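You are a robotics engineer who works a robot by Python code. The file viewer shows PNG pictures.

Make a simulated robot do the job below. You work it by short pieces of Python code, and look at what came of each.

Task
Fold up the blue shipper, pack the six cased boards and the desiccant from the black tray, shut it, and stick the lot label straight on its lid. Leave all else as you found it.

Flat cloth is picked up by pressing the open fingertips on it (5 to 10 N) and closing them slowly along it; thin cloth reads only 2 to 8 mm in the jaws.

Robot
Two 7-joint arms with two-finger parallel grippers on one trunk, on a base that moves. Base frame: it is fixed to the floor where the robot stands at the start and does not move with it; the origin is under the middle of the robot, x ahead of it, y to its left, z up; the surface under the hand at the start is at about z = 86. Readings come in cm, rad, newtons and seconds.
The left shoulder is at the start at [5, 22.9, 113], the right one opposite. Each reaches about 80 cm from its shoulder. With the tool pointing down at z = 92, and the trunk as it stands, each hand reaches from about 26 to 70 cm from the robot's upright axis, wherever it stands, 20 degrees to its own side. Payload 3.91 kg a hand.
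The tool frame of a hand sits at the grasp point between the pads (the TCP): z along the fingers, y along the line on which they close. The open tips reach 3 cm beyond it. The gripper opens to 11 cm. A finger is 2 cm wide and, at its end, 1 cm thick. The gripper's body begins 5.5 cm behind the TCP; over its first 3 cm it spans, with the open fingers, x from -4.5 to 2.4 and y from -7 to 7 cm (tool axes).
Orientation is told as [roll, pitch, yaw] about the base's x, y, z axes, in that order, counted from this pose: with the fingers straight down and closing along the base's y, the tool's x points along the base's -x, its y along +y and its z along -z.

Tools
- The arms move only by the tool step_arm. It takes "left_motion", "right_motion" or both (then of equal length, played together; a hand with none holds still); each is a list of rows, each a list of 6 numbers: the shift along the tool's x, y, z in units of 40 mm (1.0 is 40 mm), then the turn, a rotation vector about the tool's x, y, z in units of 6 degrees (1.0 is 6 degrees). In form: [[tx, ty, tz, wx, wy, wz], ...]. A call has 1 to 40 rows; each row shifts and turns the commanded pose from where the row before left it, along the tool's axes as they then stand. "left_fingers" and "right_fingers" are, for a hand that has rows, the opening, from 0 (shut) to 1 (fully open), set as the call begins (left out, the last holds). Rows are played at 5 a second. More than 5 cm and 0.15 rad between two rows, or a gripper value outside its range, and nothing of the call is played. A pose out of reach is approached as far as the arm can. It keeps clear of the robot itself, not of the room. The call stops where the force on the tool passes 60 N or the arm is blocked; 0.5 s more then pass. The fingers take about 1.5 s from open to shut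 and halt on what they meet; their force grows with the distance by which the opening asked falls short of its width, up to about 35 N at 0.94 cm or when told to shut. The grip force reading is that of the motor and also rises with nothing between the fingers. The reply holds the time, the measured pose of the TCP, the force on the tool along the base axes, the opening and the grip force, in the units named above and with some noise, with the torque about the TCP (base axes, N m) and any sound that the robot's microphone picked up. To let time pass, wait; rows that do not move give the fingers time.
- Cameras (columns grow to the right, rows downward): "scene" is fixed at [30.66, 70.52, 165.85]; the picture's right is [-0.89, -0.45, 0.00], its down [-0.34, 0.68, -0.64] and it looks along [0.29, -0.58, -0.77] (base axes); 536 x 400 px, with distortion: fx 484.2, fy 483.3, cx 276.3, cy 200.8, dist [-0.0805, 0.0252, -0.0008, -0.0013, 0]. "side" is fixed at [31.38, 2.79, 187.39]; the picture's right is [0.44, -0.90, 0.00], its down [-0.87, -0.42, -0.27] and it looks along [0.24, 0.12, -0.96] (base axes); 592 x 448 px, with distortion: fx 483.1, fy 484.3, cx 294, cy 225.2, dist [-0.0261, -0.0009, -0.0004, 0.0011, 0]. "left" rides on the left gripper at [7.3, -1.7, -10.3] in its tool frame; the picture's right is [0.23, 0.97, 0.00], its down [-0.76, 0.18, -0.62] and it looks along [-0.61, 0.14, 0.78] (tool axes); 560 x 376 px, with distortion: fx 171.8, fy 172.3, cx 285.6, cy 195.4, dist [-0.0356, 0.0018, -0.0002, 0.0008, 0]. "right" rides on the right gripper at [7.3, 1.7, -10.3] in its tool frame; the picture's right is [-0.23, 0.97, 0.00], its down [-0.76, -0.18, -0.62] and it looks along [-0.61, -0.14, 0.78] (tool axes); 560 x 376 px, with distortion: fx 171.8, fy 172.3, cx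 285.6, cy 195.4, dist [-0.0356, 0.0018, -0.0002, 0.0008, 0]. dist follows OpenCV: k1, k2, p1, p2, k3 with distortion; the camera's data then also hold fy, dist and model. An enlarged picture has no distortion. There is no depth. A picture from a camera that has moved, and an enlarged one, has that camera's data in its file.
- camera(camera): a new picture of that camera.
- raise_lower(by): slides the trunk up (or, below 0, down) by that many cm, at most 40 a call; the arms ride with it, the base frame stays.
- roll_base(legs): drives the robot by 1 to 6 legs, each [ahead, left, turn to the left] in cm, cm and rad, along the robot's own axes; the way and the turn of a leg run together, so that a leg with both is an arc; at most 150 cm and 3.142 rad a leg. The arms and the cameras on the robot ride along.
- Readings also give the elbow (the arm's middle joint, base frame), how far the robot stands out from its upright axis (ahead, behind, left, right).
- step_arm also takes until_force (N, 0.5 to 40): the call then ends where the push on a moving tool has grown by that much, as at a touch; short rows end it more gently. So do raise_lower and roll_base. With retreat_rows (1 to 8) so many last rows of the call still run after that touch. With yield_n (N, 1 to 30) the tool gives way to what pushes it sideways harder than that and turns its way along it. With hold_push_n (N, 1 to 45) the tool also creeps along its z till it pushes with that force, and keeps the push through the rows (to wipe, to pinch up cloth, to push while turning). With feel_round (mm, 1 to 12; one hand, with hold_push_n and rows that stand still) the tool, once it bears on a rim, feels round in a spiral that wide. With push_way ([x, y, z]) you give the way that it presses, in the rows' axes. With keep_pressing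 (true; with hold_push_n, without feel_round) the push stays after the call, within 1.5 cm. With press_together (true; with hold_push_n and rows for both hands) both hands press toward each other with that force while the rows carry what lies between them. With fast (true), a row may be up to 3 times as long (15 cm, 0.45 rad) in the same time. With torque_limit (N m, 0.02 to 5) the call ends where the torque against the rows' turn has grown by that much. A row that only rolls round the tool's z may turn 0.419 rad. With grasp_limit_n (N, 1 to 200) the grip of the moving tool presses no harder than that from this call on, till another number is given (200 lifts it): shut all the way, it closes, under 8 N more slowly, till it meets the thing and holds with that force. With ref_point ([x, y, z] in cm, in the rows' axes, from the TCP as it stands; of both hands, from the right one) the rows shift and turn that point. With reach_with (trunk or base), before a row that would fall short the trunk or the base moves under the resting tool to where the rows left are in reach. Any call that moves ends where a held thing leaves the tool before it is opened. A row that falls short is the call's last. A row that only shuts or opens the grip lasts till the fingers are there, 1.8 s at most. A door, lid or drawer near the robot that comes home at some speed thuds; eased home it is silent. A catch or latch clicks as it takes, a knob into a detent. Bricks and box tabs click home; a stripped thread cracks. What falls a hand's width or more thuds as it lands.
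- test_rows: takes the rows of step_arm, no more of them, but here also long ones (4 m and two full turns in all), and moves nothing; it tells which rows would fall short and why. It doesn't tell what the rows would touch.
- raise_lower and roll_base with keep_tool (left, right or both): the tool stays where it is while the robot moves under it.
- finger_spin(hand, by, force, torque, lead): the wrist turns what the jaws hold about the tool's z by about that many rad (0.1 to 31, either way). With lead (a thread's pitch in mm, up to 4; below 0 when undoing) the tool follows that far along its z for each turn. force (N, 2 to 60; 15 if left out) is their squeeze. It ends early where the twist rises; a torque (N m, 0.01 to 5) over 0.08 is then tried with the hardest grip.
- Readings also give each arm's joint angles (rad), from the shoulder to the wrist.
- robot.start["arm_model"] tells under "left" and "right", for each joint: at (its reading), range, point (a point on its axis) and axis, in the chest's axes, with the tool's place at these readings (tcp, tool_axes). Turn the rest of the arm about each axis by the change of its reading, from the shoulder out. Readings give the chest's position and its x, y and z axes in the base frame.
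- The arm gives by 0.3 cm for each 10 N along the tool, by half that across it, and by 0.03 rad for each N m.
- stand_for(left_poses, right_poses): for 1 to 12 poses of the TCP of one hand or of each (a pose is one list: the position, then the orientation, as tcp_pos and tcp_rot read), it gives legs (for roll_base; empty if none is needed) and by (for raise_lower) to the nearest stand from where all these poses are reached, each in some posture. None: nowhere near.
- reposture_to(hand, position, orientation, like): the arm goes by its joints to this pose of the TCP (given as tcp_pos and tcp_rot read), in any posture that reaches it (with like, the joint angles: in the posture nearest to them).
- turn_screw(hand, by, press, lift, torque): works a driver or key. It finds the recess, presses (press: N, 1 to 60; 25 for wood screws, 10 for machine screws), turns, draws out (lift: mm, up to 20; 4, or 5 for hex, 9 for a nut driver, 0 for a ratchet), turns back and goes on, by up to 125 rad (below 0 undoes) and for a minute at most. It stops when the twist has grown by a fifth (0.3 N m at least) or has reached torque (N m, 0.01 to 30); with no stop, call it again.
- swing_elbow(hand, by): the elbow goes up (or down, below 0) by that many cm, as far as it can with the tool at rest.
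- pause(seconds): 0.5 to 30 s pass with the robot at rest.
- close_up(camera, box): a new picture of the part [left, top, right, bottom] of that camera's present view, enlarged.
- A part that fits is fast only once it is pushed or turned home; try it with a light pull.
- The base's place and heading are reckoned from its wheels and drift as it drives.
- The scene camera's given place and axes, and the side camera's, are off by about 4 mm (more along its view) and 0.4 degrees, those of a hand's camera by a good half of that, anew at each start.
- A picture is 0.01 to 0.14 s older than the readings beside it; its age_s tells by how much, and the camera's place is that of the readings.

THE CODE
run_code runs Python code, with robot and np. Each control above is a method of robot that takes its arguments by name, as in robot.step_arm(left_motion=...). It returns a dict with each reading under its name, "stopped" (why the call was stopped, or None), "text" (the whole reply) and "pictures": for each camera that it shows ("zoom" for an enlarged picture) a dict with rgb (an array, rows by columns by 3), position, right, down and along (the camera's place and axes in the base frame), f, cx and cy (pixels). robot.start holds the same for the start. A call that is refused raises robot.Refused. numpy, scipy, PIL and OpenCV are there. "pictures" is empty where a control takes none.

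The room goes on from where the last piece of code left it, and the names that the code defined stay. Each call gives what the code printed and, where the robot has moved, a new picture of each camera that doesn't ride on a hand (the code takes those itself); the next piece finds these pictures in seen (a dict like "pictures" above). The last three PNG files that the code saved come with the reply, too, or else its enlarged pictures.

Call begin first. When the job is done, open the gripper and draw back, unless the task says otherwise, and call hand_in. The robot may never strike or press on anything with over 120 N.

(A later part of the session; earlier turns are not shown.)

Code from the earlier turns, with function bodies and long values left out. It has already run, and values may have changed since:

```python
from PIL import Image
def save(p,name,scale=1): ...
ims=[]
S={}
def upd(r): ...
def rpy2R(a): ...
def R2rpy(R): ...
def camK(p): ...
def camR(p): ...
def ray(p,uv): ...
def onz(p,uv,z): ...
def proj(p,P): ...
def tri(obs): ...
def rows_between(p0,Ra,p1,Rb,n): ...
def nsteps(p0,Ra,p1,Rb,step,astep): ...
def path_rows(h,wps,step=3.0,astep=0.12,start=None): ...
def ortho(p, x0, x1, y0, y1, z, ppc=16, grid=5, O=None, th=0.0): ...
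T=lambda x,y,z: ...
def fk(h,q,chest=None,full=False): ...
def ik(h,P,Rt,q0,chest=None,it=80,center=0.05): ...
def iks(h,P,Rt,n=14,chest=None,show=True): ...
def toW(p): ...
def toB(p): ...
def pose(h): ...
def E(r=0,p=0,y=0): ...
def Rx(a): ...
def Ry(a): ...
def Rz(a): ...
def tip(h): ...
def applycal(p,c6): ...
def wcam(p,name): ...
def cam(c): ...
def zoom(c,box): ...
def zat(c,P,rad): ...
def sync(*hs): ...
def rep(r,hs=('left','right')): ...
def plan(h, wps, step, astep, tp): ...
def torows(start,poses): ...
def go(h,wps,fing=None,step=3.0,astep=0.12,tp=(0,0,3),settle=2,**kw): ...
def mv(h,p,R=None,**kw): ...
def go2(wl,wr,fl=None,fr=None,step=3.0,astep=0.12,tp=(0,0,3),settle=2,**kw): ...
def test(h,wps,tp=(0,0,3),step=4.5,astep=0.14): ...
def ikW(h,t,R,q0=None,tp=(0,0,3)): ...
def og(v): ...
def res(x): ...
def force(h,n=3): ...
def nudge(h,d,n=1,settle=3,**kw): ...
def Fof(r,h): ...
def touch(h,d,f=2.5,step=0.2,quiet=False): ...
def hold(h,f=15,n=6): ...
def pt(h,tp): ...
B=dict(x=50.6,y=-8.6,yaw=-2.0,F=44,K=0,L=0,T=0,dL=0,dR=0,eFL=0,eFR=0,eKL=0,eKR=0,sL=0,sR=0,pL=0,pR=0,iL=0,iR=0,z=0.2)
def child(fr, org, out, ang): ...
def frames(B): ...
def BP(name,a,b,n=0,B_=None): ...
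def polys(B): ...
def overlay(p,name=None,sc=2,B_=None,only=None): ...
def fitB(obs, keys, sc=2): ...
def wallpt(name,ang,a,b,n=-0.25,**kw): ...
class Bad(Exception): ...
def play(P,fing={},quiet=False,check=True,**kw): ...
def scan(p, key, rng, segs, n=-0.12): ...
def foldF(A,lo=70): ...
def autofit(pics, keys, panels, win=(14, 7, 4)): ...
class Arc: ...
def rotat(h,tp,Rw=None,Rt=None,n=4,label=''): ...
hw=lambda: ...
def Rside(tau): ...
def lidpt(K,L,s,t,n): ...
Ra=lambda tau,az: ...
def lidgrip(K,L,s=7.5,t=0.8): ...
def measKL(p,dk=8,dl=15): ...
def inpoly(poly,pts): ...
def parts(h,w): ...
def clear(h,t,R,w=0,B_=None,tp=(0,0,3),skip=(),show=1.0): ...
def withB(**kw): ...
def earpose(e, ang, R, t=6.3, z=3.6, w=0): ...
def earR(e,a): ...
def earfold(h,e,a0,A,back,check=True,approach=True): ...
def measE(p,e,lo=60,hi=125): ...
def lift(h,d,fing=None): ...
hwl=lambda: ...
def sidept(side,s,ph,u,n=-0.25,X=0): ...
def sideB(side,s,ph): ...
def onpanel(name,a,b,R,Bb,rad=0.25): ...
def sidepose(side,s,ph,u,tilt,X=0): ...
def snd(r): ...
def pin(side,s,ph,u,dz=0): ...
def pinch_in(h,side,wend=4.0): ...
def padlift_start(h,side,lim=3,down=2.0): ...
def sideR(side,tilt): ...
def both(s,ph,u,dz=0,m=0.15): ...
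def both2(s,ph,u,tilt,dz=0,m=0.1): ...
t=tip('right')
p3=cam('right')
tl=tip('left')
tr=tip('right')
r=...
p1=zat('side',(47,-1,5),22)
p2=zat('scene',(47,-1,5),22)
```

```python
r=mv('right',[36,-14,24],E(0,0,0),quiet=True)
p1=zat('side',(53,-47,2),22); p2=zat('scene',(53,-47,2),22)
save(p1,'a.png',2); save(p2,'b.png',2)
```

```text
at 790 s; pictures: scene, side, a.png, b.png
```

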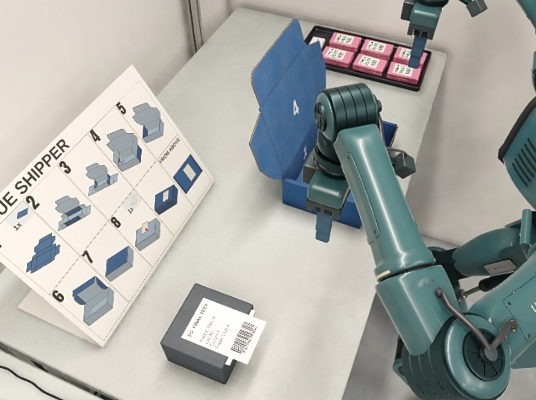

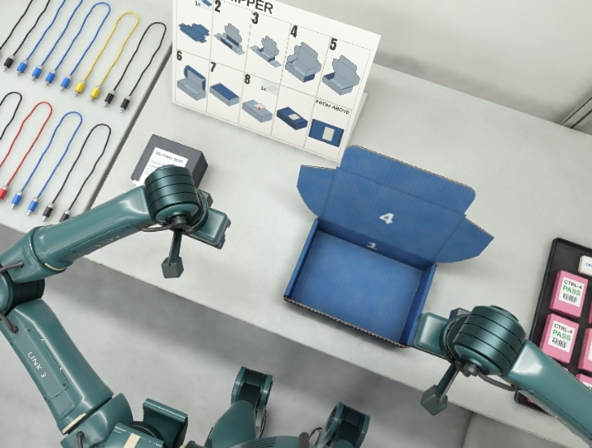

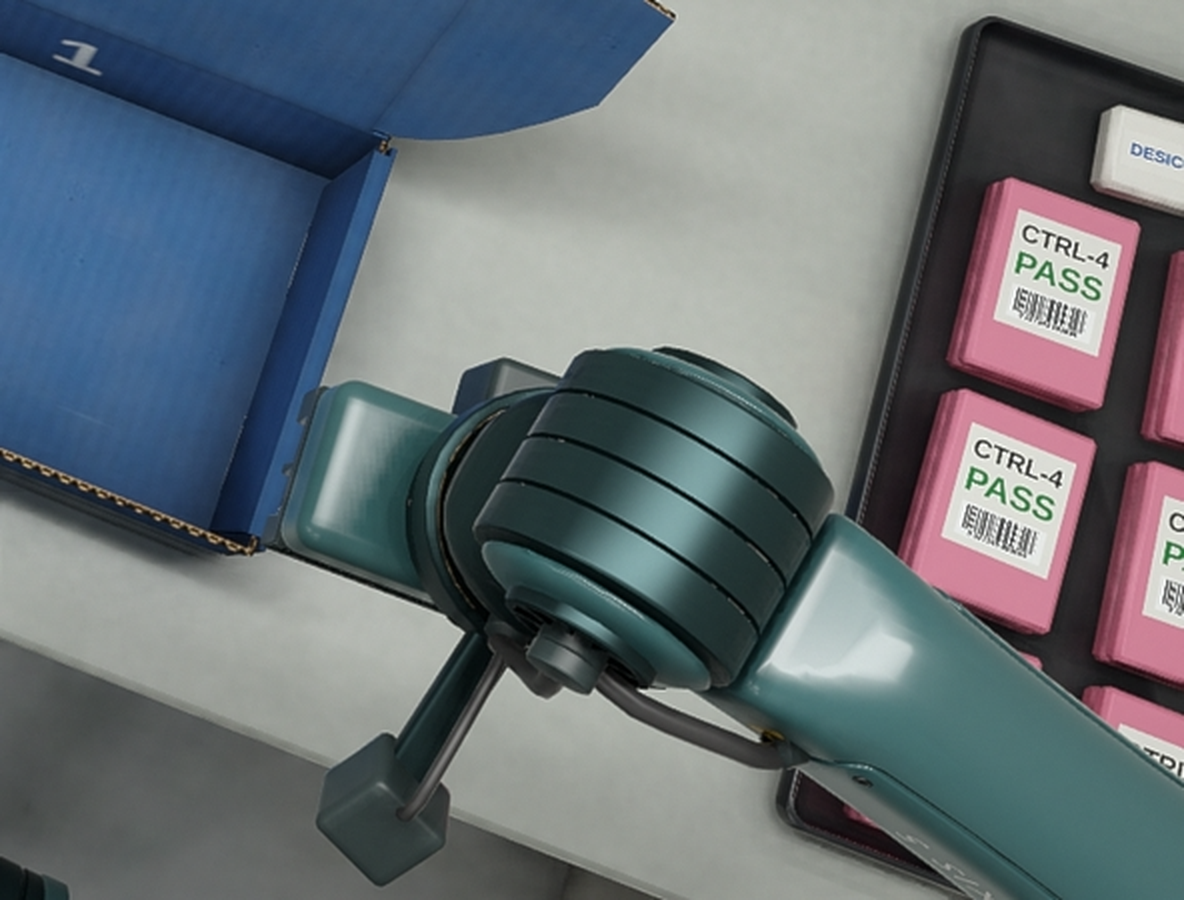

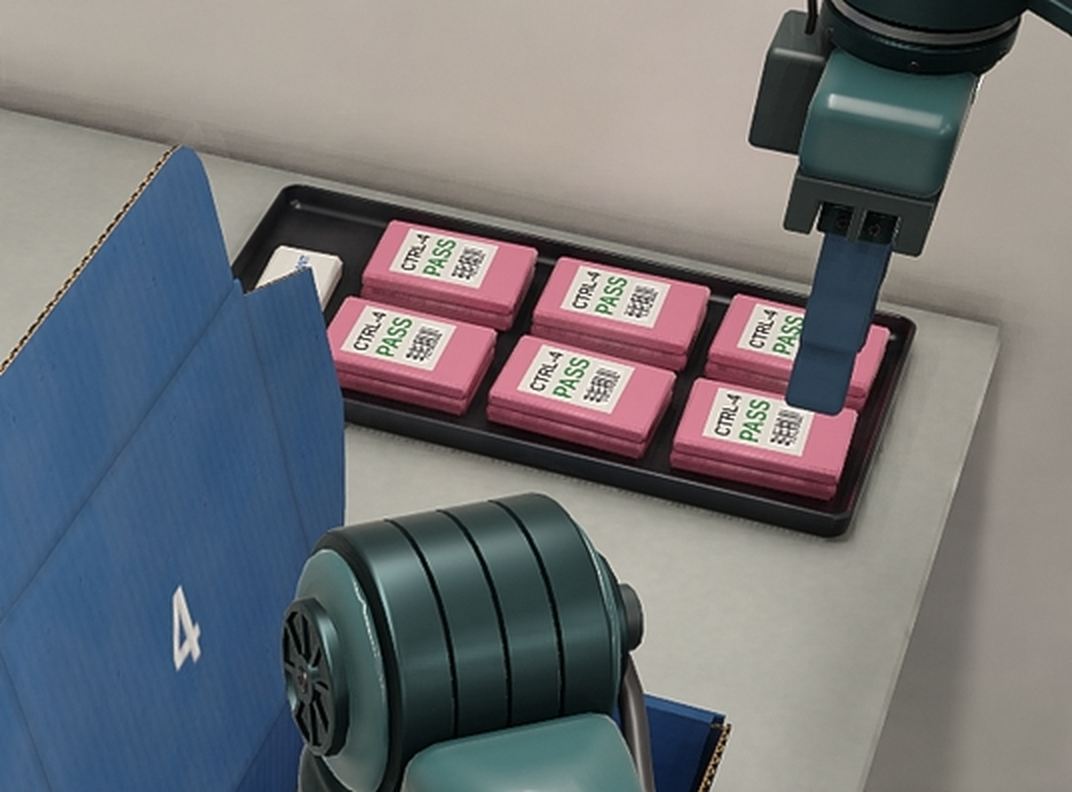

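```python
r=mv('right',[44,-28,20],E(0,0,0),fing=1.0)
r=mv('right',[48,-38,16],E(0,0,0))
pa=cam('right'); save(pa,'a.png',2)
```

```text
right tip [ 43.94 -27.81  20.18] rpy [-0.3  0.2  0.4] F [ 0.3 -0.4  0.1] M [ 0.    0.   -0.01] w 10.98 g 0.1 elb [ 23. -47.  34.]
right tip [ 47.89 -37.72  16.16] rpy [-0.3  0.2  0.4] F [ 0.1 -0.7 -0. ] M [-0.01  0.   -0.01] w 10.98 g 0.1 elb [ 21. -49.  31.]
at 793 s; pictures: scene, side, a.png
```

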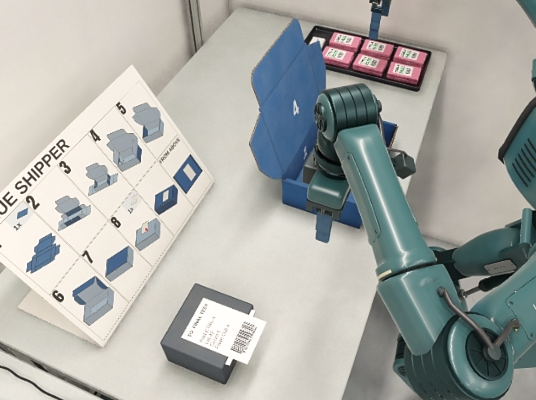

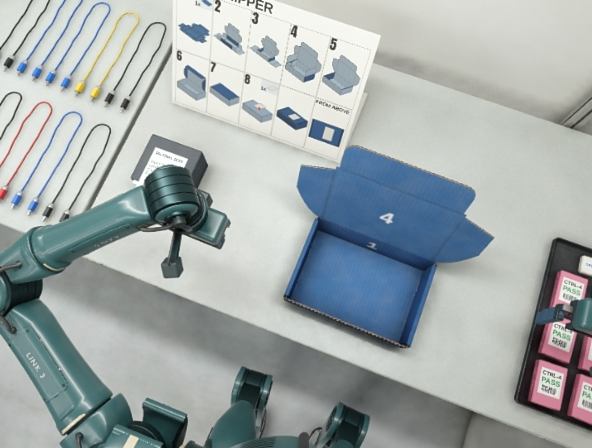

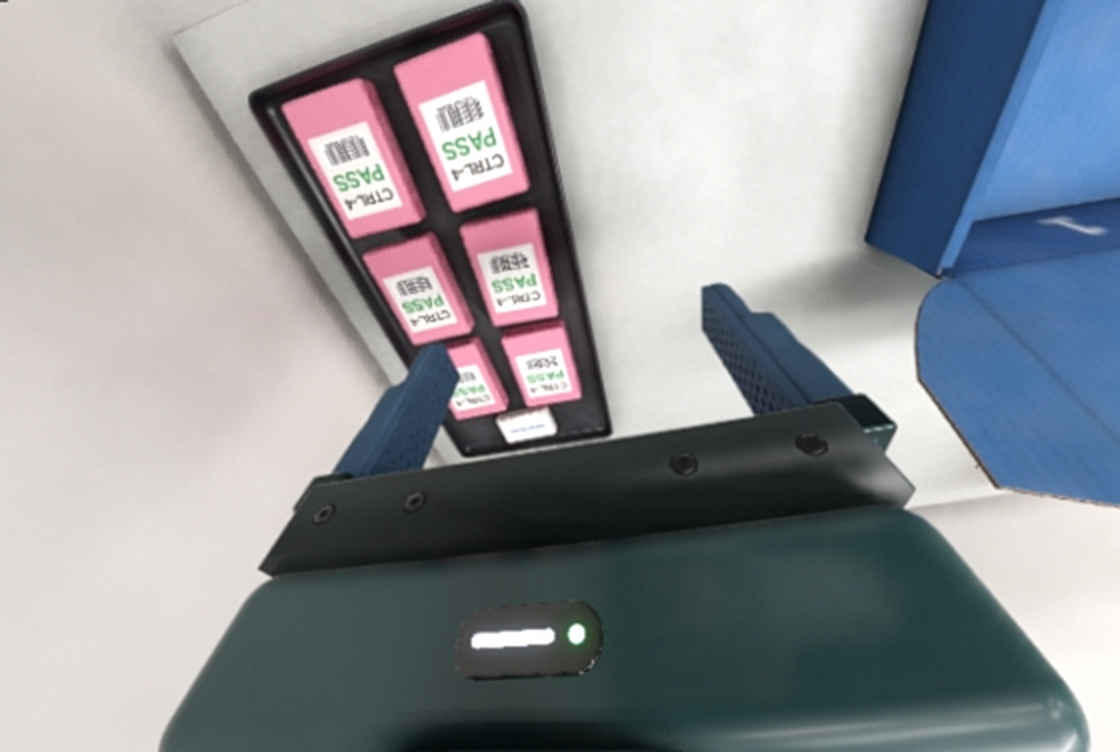

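```python
PV=[pa]
for t in ([47,-45,11],[56,-46,11],[63,-43,11]):
    r=mv('right',t,E(0,0,0),settle=4)
    PV.append(cam('right'))
ims=[ortho(p,32,74,-60,-35,3.0,ppc=18) for p in PV[1:]]
Image.fromarray(np.hstack(ims)).save('a.png')
save(PV[1],'b.png',2); save(PV[3],'c.png',2)
```

```text
right tip [ 47.02 -44.82  11.1 ] rpy [-0.3  0.2  0.3] F [ 0.1 -0.4 -0.1] M [-0.01  0.02 -0.01] w 10.98 g 0.0 elb [ 18. -51.  30.]
Traceback (most recent call last):
  File "code99", line 3, in <module>
    r=mv('right',t,E(0,0,0),settle=4)
  File "code14", line 78, in mv
    def mv(h,p,R=None,**kw): return go(h,[(p,R)],**kw)
                                    ~~^^^^^^^^^^^^^^^^
  File "code14", line 77, in go
    return play({h:ps},{h:fing},**kw)
  File "code27", line 6, in play
    if 'every row is in reach' not in t['text']: raise Bad(t['text'][:900])
                                                 ^^^^^^^^^^^^^^^^^^^^^^^^^^
Bad: right hand would fall short: row 3, 4 (row 3: joint 7 at its end (1 is at the shoulder); short by 0.5 cm and 0.0 rad; another posture of the arm reaches the last pose; with reach_with the robot looks for a place from which the rows are in reach)
at 794 s; pictures: scene, side
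```

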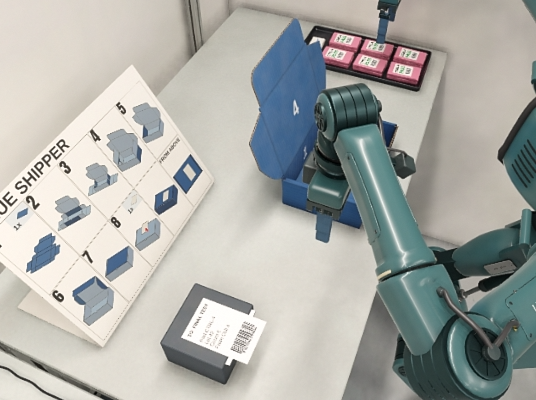

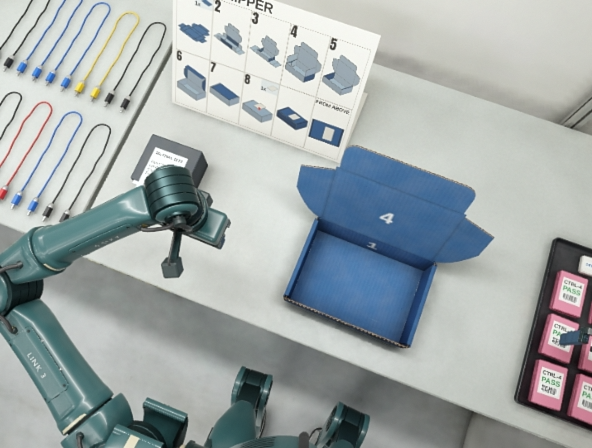

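```python
PV.append(cam('right'))
print(S['right_joint angles'])
r=go('right',[([47,-42,13],E(0,0,-90))],settle=4); PV.append(cam('right'))
r=go('right',[([56,-43,11],E(0,0,-90))],settle=4); PV.append(cam('right'))
r=go('right',[([56,-45,11],E(0,0,-180))],settle=4); PV.append(cam('right'))
ims=[ortho(p,32,74,-60,-35,3.0,ppc=16) for p in PV[1:]]
Image.fromarray(np.hstack(ims)).save('a.png')
save(PV[1],'b.png',2); save(PV[4],'c.png',2)
```

```text
[1.792, 1.204, -1.667, 1.471, -1.508, 1.691, -2.873]
right tip [ 47.11 -42.01  13.1 ] rpy [ -0.3  -0.4 -89.9] F [ 0.  -0.   0.1] M [0.03 0.02 0.02] w 10.98 g 0.1 elb [ 19. -50.  30.]
right tip [ 55.86 -42.86  10.99] rpy [ -0.3  -0.4 -89.9] F [ 0.5 -0.   0. ] M [ 0.02 -0.02  0.04] w 10.98 g 0.0 elb [ 26. -45.  30.]
right tip [ 56.02 -44.83  11.15] rpy [   0.2    0.  -179.8] F [-0.1 -0.1  0.1] M [-0.   -0.01 -0.01] w 10.98 g 0.0 elb [ 26. -45.  31.]
at 804 s; pictures: scene, side, a.png, b.png, c.png
```

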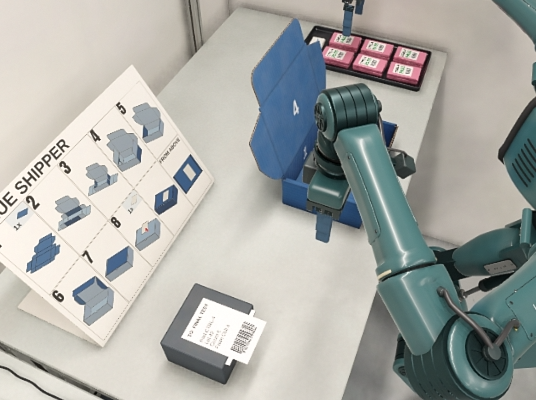

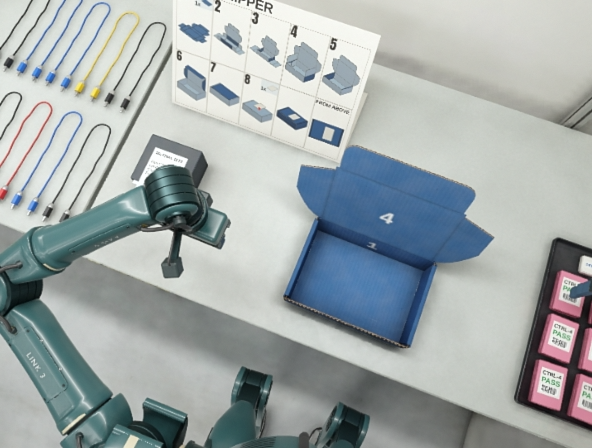

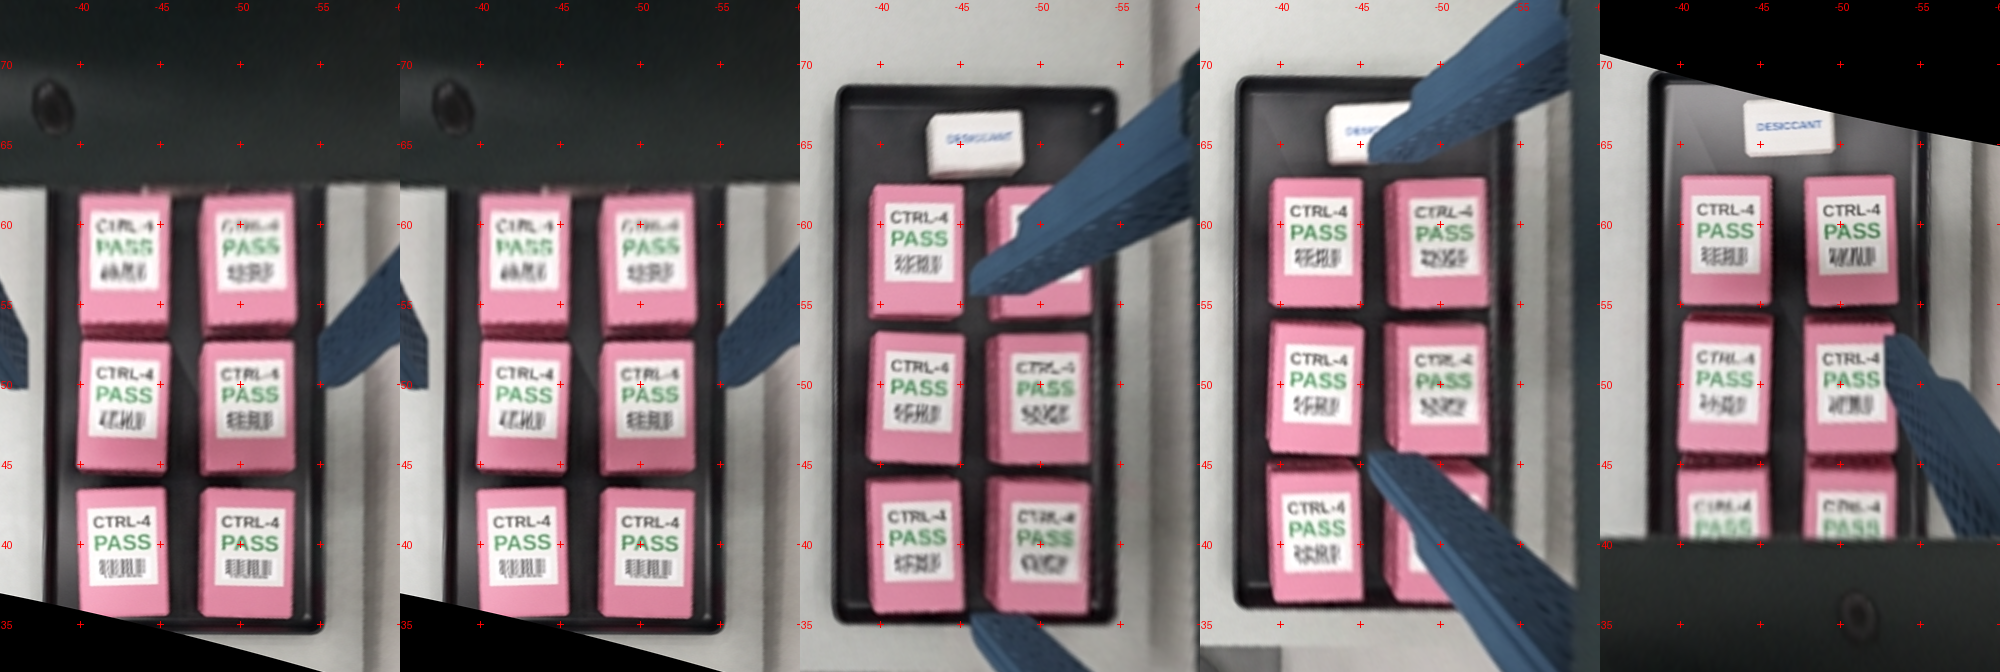

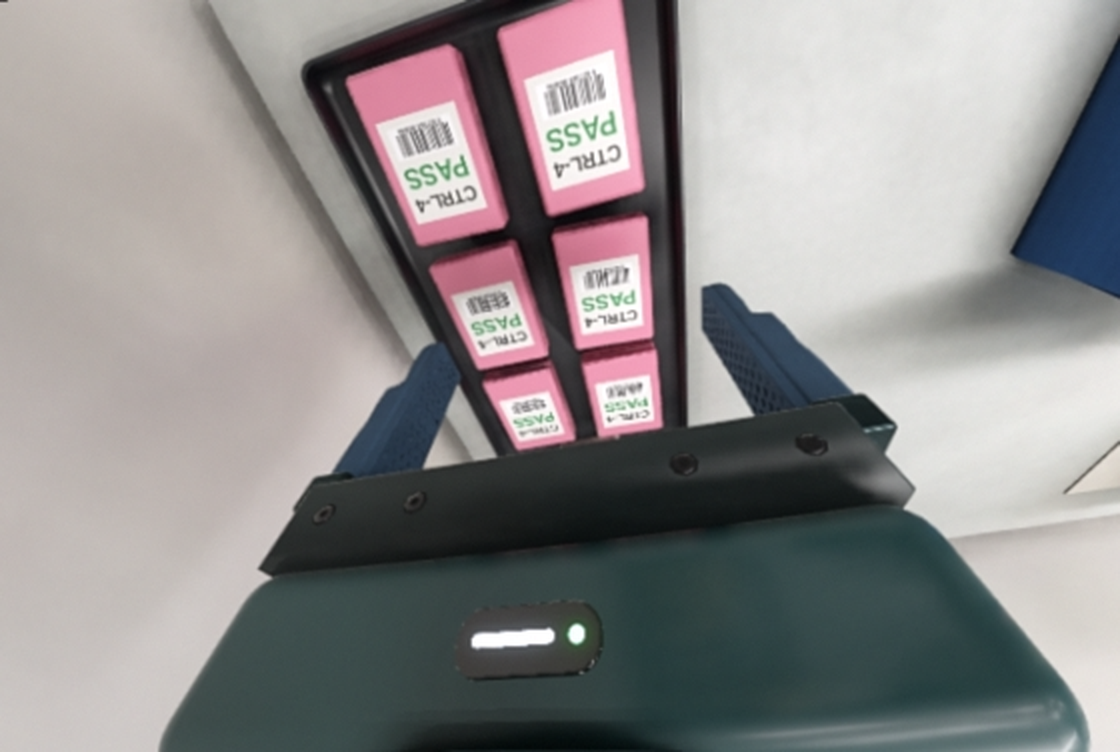

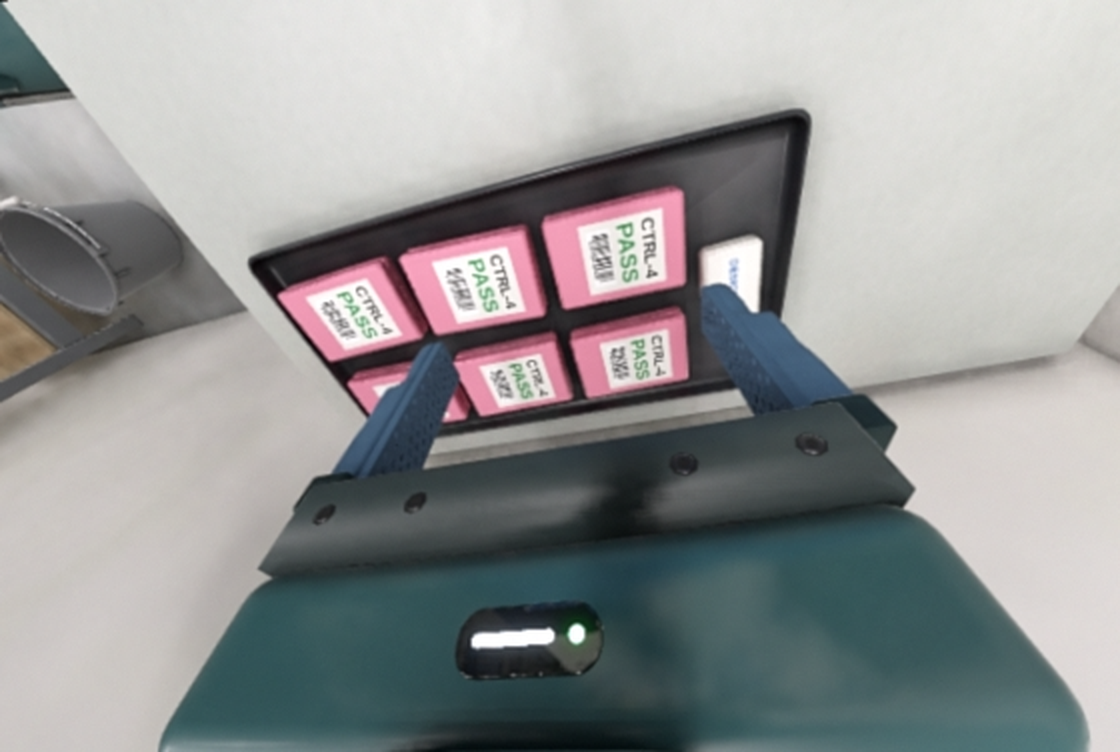

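```python
def og(p,x0,x1,y0,y1,z,ppc=10):
    a=ortho(p,x0,x1,y0,y1,z,ppc=ppc,grid=0).astype(float); return a
def ncc(a,b):
    a=a.mean(2);b=b.mean(2); a=a-a.mean(); b=b-b.mean(); return (a*b).sum()/np.sqrt((a*a).sum()*(b*b).sum())
ps=zat('side',(50,-44,2),16)
for (x0,x1,y0,y1) in [(46,53,-45.3,-40),(55.5,62,-45.3,-40),(46,53,-53,-48.2)]:
    for i,j in [(1,5),(3,5),(1,4),(0,5)]:
        zs=np.arange(1,3.6,0.1); sc=[ncc(og(PV[i],x0,x1,y0,y1,z),og(PV[j],x0,x1,y0,y1,z)) for z in zs]
        print((x0,y0),i,j,round(zs[np.argmax(sc)],2),round(max(sc),2))
ims=[ortho(p,32,74,-60,-35,2.1,ppc=16) for p in [PV[1],PV[3],PV[4],PV[5],ps]]
Image.fromarray(np.hstack(ims)).save('a.png')
```

```text
(46, -45.3) 1 5 2.1 0.8
(46, -45.3) 3 5 2.2 0.9
(46, -45.3) 1 4 1.9 0.85
(46, -45.3) 0 5 2.1 0.73
(55.5, -45.3) 1 5 2.0 0.72
(55.5, -45.3) 3 5 2.2 0.86
(55.5, -45.3) 1 4 1.9 0.86
(55.5, -45.3) 0 5 2.1 0.7
(46, -53) 1 5 2.1 0.74
(46, -53) 3 5 2.1 0.87
(46, -53) 1 4 1.9 0.66
(46, -53) 0 5 2.1 0.79
at 804 s; pictures: a.png
```

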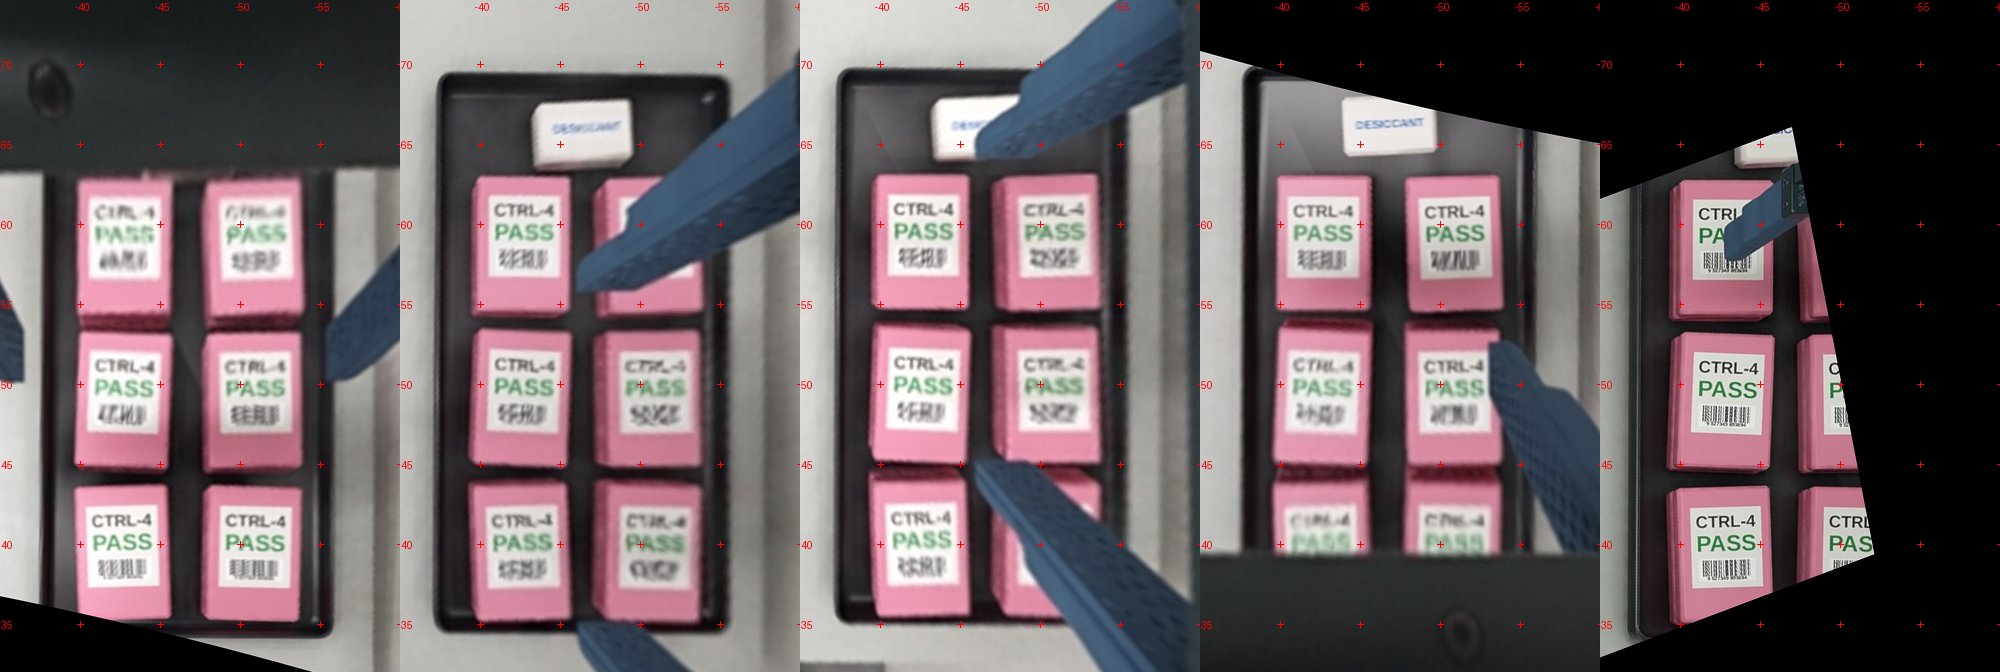

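```python
CASES={'A1':(39.55,-42.7,1.5),'A2':(49.1,-42.75,-1.5),'A3':(58.8,-42.7,0),'B1':(39.5,-50.95,0),'B2':(49.15,-50.85,0),'B3':(58.8,-50.85,1)}
def fine(h,t,R=None,n=1,tol=0.08):
    # correct the commanded pose so that the measured tip is at t
    for i in range(n):
        e=np.array(t,float)-tip(h)
        if np.linalg.norm(e)<tol: break
        r=nudge(h,e,1,settle=2)
    return tip(h)
def above(k,z=4.5):
    x,y,a=CASES[k]; R=E(0,0,-180+a)
    r=mv('right',[x,y,z],R,fing=6.8/11,settle=4,grasp_limit_n=12); fine('right',[x,y,z]); return r
r=above('A3'); print(tip('right'))
p=cam('right'); save(p,'a.png',2)
```

```text
right tip [ 58.78 -42.5    4.51] rpy [   0.3   -0.3 -179.9] F [-0.1  0.1 -0.1] M [ 0.    0.   -0.02] w 8.26 g 0.1 elb [ 29. -42.  27.]
[ 58.71646308 -42.68644543   4.5500915 ]
at 807 s; pictures: scene, side, a.png
```

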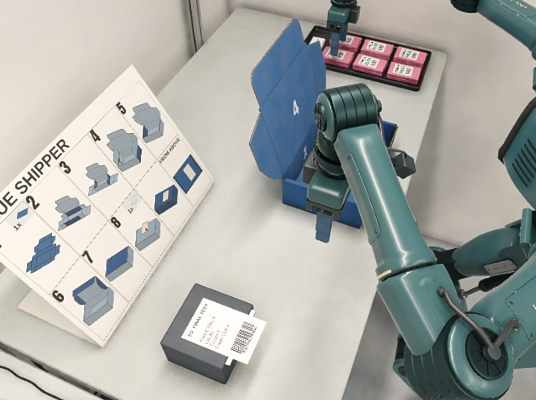

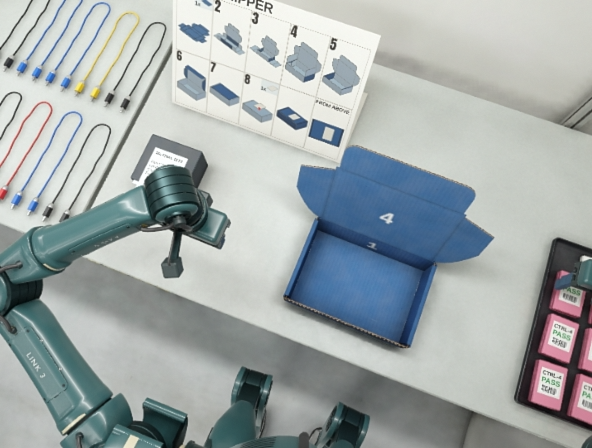

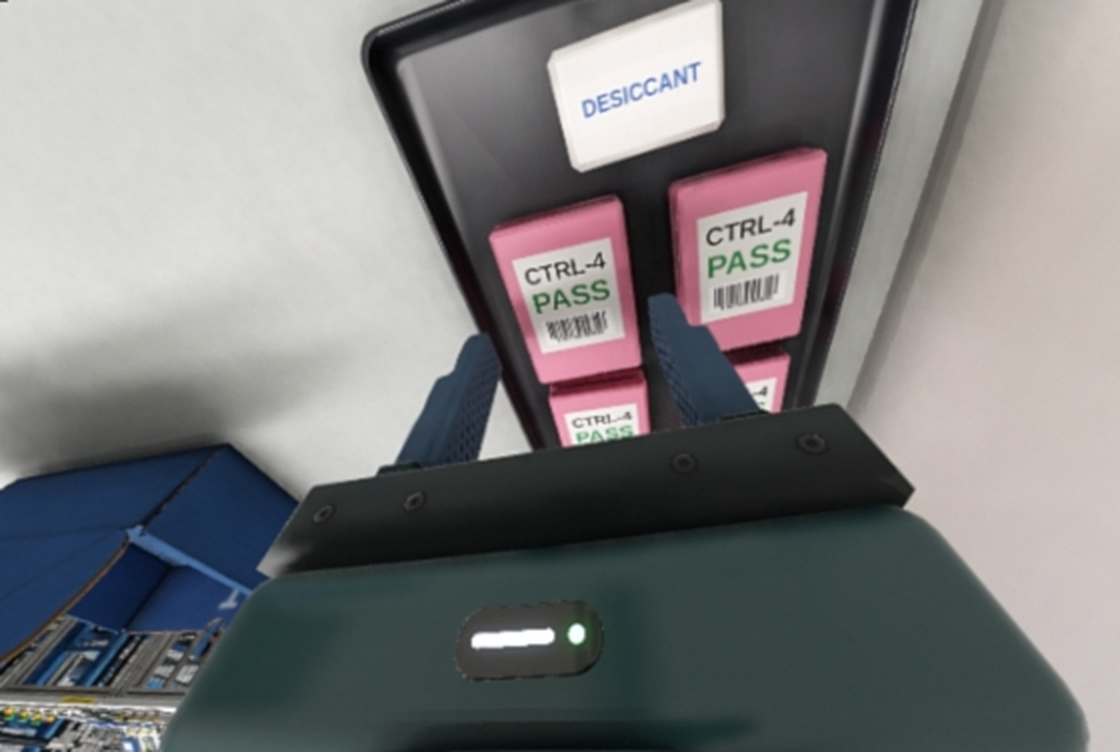

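```python
r=go('right',[(None,None,1)],fing=6.8/11,settle=4); 
p=cam('right'); PV.append(p)
Image.fromarray(np.hstack([ortho(p,50,72,-58,-35,z,ppc=30,grid=2) for z in (2.1,1.4)])).save('a.png')
r=touch('right',[0,0,0.85-tip('right')[2]],f=4,step=0.4); rep(r,['right'])
```

```text
right tip [ 58.72 -42.68   4.54] rpy [   0.3   -0.3 -179.9] F [-0.2  0.1 -0.1] M [-0.03  0.    0.01] w 6.77 g 0.0 elb [ 29. -42.  27.]
right tip [ 58.83 -42.75   0.89] rpy [   0.3   -0.3 -179.9] F [-0.2 -0.4 -0.6] M [ 0.02  0.03 -0.01] w 6.77 g 0.0 elb [ 29. -42.  26.]
at 810 s; pictures: scene, side, a.png
```

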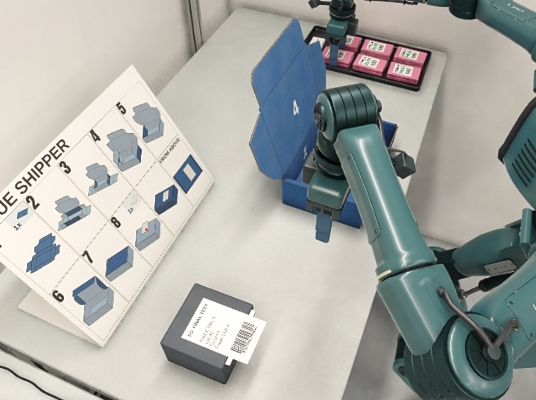

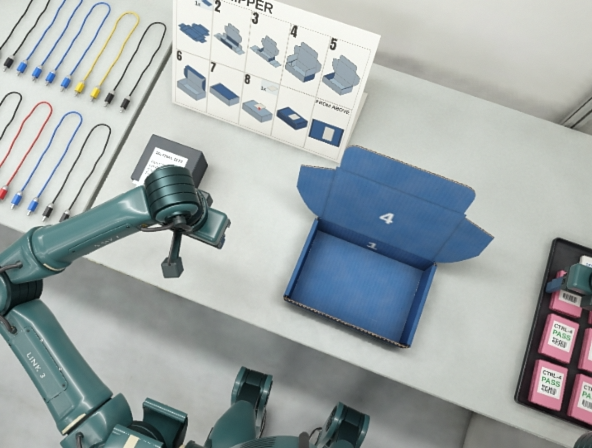

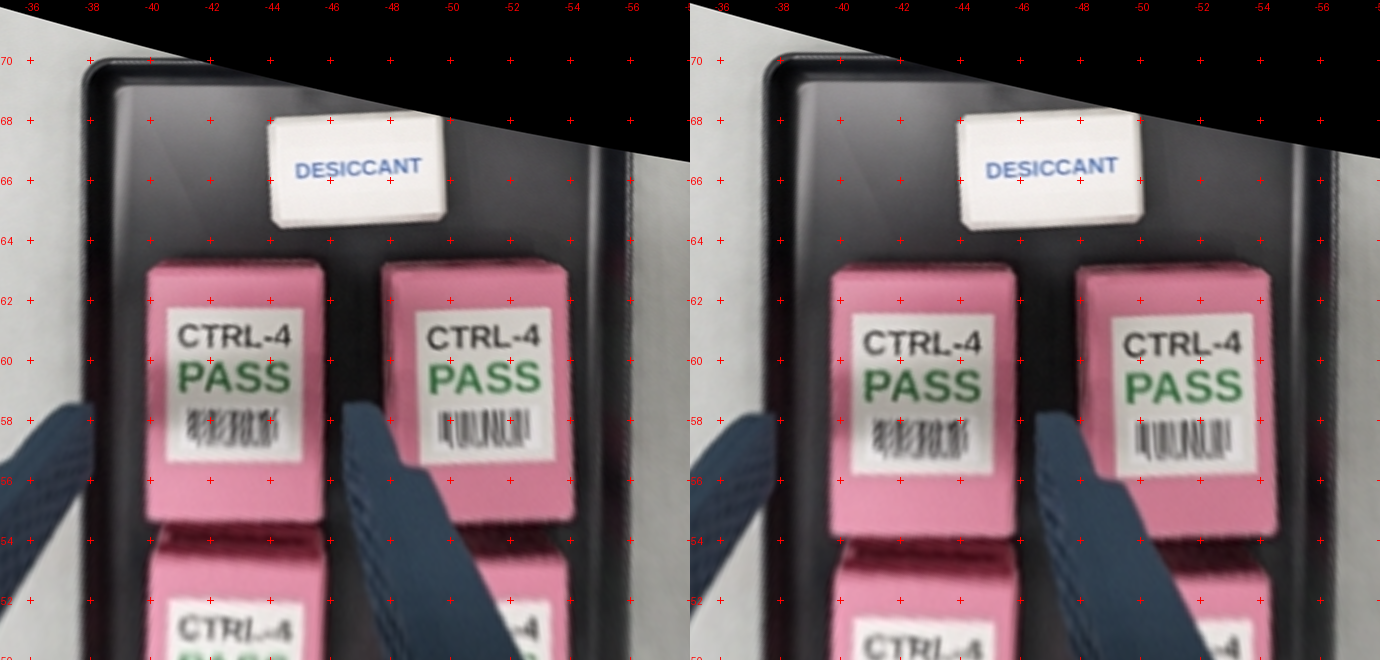

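```python
def grab(g=12):
    r=go('right',[(None,None,1)],fing=0,settle=7,grasp_limit_n=g,quiet=True); print('grip',S['right_grip_width'],r['right_grip_force'],Fof(r,'right').round(1))
    t=tip('right'); zg=t[2]
    r=go('right',[(t+[0,0,1.5],None,3),(t+[0,0,5],None)],settle=4,quiet=True); print('lifted',S['right_grip_width'],Fof(r,'right').round(2)); return zg
def BW(x,y,z=0): return np.array([B['x'],B['y'],0])+Rz(B['yaw'])@np.array([x,y,z],float)
def carry(x,y):
    Rb=Rz(B['yaw'])@E(0,0,0)
    r=go('right',[([46,-36,13],E(0,0,-170)),([44,-28,14],E(0,0,-90)),([44,-18,14],E(0,0,-10)),(BW(x-2,y,12),Rb),(BW(x,y,10),Rb)],step=2.5,astep=0.14,settle=3)
    fine('right',BW(x,y,10)); return r
zg=grab()
r=carry(3.3,3.9)
p=cam('right'); overlay(p,'a.png')
print(clear('right',BW(3.3,3.9,0.8),Rz(B['yaw'])@E(0,0,0),6.6,show=2))
```

```text
grip 5.72 10.3 [-0.  -0.1 -0.1]
lifted 5.72 [-0.63 -0.1  -0.21]
right tip [48.35  3.    9.79] rpy [-0.4  0.2 -1.1] F [-0.   0.5 -0.5] M [-0.04  0.   -0.04] w 5.72 g 9.5 elb [ 36. -24.  31.]
[(0.6, 'tip+', 'base'), (0.6, 'tip-', 'base'), (1.2, 'bump', 'L'), (1.8, 'body', 'iL'), (1.8, 'body', 'pL')]
at 824 s; pictures: scene, side, a.png
```

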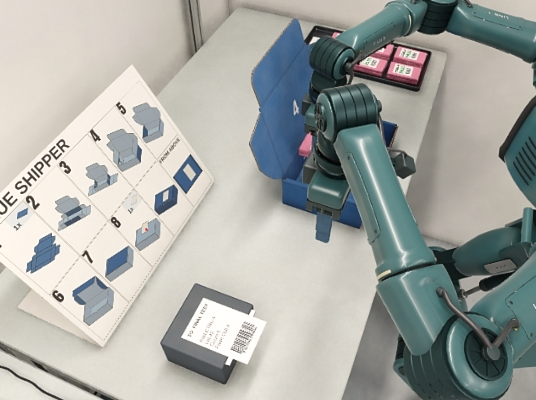

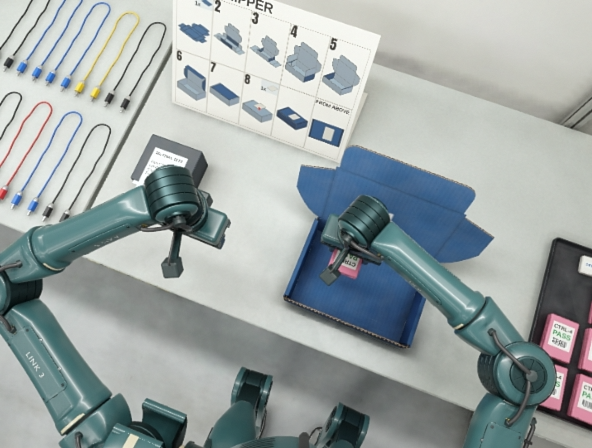

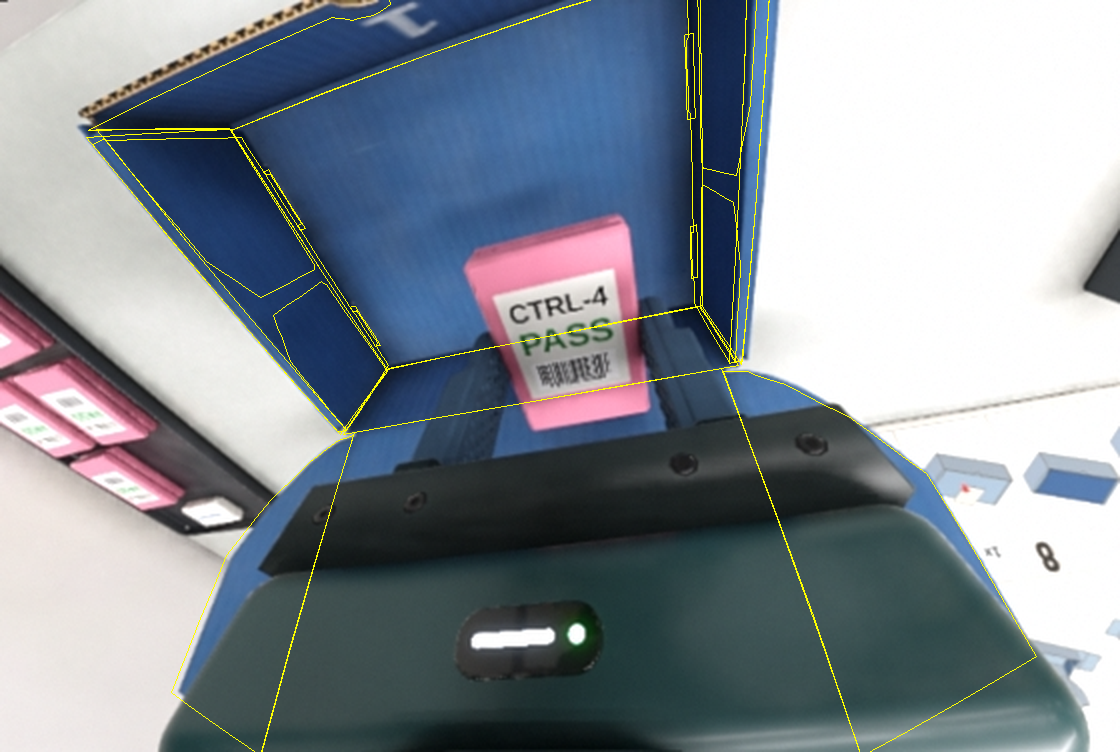

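```python
def putdown(zexp,wopen=6.6,f=2.5):
    t=tip('right')
    r=touch('right',[0,0,zexp+1.0-t[2]],f=4,step=0.5); 
    if r['stopped']: print('EARLY',tip('right')); raise Bad('early touch')
    r=touch('right',[0,0,-1.8],f=f,step=0.1); zt=tip('right')[2]; print('touch at',round(zt,2),Fof(r,'right').round(1),r['stopped'])
    r=go('right',[(None,None,1)],fing=wopen/11,settle=5,quiet=True); print(S['right_grip_width'],snd(r))
    t=tip('right'); r=go('right',[(t+[0,0,2.5],None,4),([t[0]-1,t[1],12],None)],settle=2,quiet=True)
    return zt
zt=putdown(0.85)
p=cam('right'); overlay(p,'a.png')
```

```text
right tip [48.58  2.87  0.84] rpy [-0.4  0.1 -1.1] F [ 1.1 -0.1  0. ] M [ 0.04 -0.01  0.02] w 5.72 g 10.2 elb [ 36. -24.  26.]
  !! stopped in row 13 (right hand): the force on the tool changed by as much as was asked; the commanded pose now lies on the row's line, as far along as the tool got
touch at 0.84 [ 1.1 -0.1  0. ] stopped in row 13 (right hand): the force on the tool changed by as much as was asked; the commanded pose now lies on the row's line, as far along as the tool got
6.62 []
at 834 s; pictures: scene, side, a.png
```

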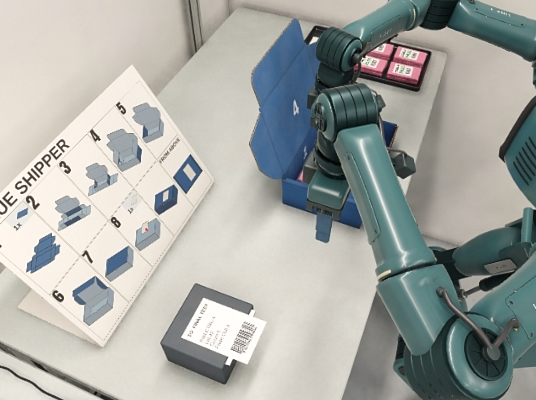

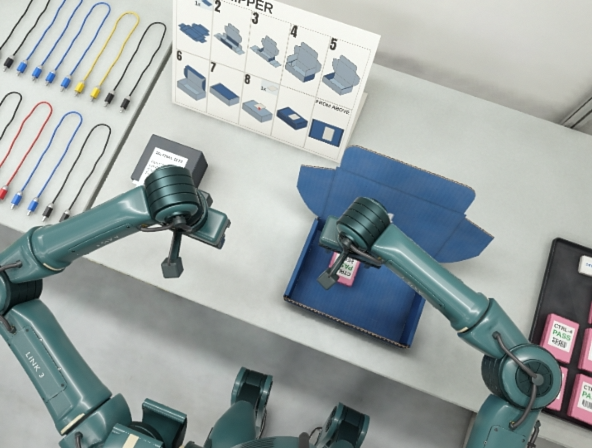

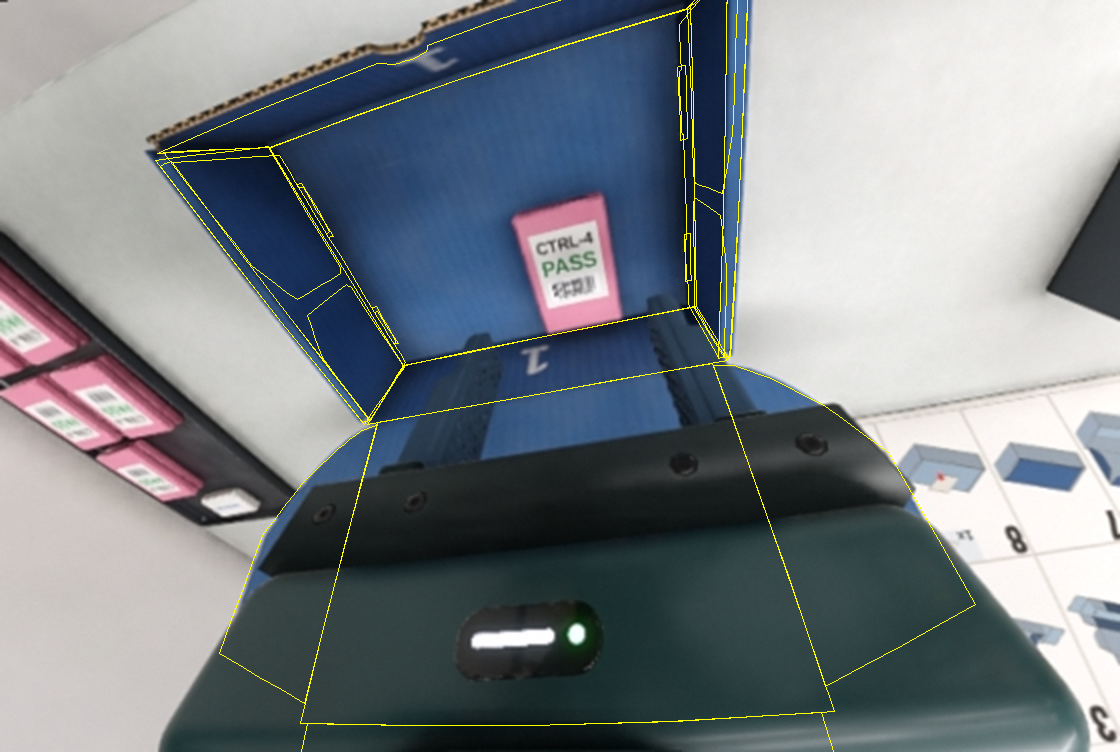

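```python
def back():
    return go('right',[([44,-18,14],E(0,0,-10)),([44,-28,14],E(0,0,-90)),([48,-38,11],E(0,0,-170))],fing=6.8/11,step=3,astep=0.14,settle=0,quiet=True)
def above(k,z=4.5):
    x,y,a=CASES[k]; R=E(0,0,-180+a)
    r=mv('right',[x,y,z],R,fing=6.8/11,settle=3); fine('right',[x,y,z]); print(r['text'].split('stands out:')[1].split('\n')[0]); return r
def down(z=0.85):
    r=touch('right',[0,0,z-tip('right')[2]],f=4,step=0.4)
    if r['stopped']: raise Bad('touched on the way down')
CASES.update(B3=(58.85,-51.0,1))
back(); above('B3'); p=cam('right'); save(p,'b.png',2)
down(); zg=grab(); carry(3.3,-3.9); zt=putdown(0.85)
p=cam('right'); overlay(p,'a.png')
```

```text
right tip [ 59.   -51.01   4.4 ] rpy [  -0.1   -0.2 -178.8] F [ 0.  -0.7 -0.4] M [-0.02 -0.01  0.01] w 6.84 g 0.1 elb [ 31. -39.  27.]
 [68.9, 29.5, 55.2, 57.2]
grip 5.74 9.8 [-0.  -0.1 -0.1]
lifted 5.74 [-0.15 -0.1  -0.47]
right tip [48.34 -4.96  9.97] rpy [ 0.1  0.1 -1.4] F [ 0.2 -0.1 -0.4] M [-0.01  0.03 -0.02] w 5.74 g 10.0 elb [ 35. -32.  29.]
right tip [48.44 -4.86  0.76] rpy [ 0.1  0.1 -1.4] F [ 0.6 -0.5 -0.2] M [ 0.01 -0.03  0.03] w 5.74 g 10.2 elb [ 35. -31.  25.]
  !! stopped in row 14 (right hand): the force on the tool changed by as much as was asked; the commanded pose now lies on the row's line, as far along as the tool got
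touch at 0.76 [ 0.6 -0.5 -0.2] stopped in row 14 (right hand): the force on the tool changed by as much as was asked; the commanded pose now lies on the row's line, as far along as the tool got
6.65 []
at 869 s; pictures: scene, side, b.png, a.png
```

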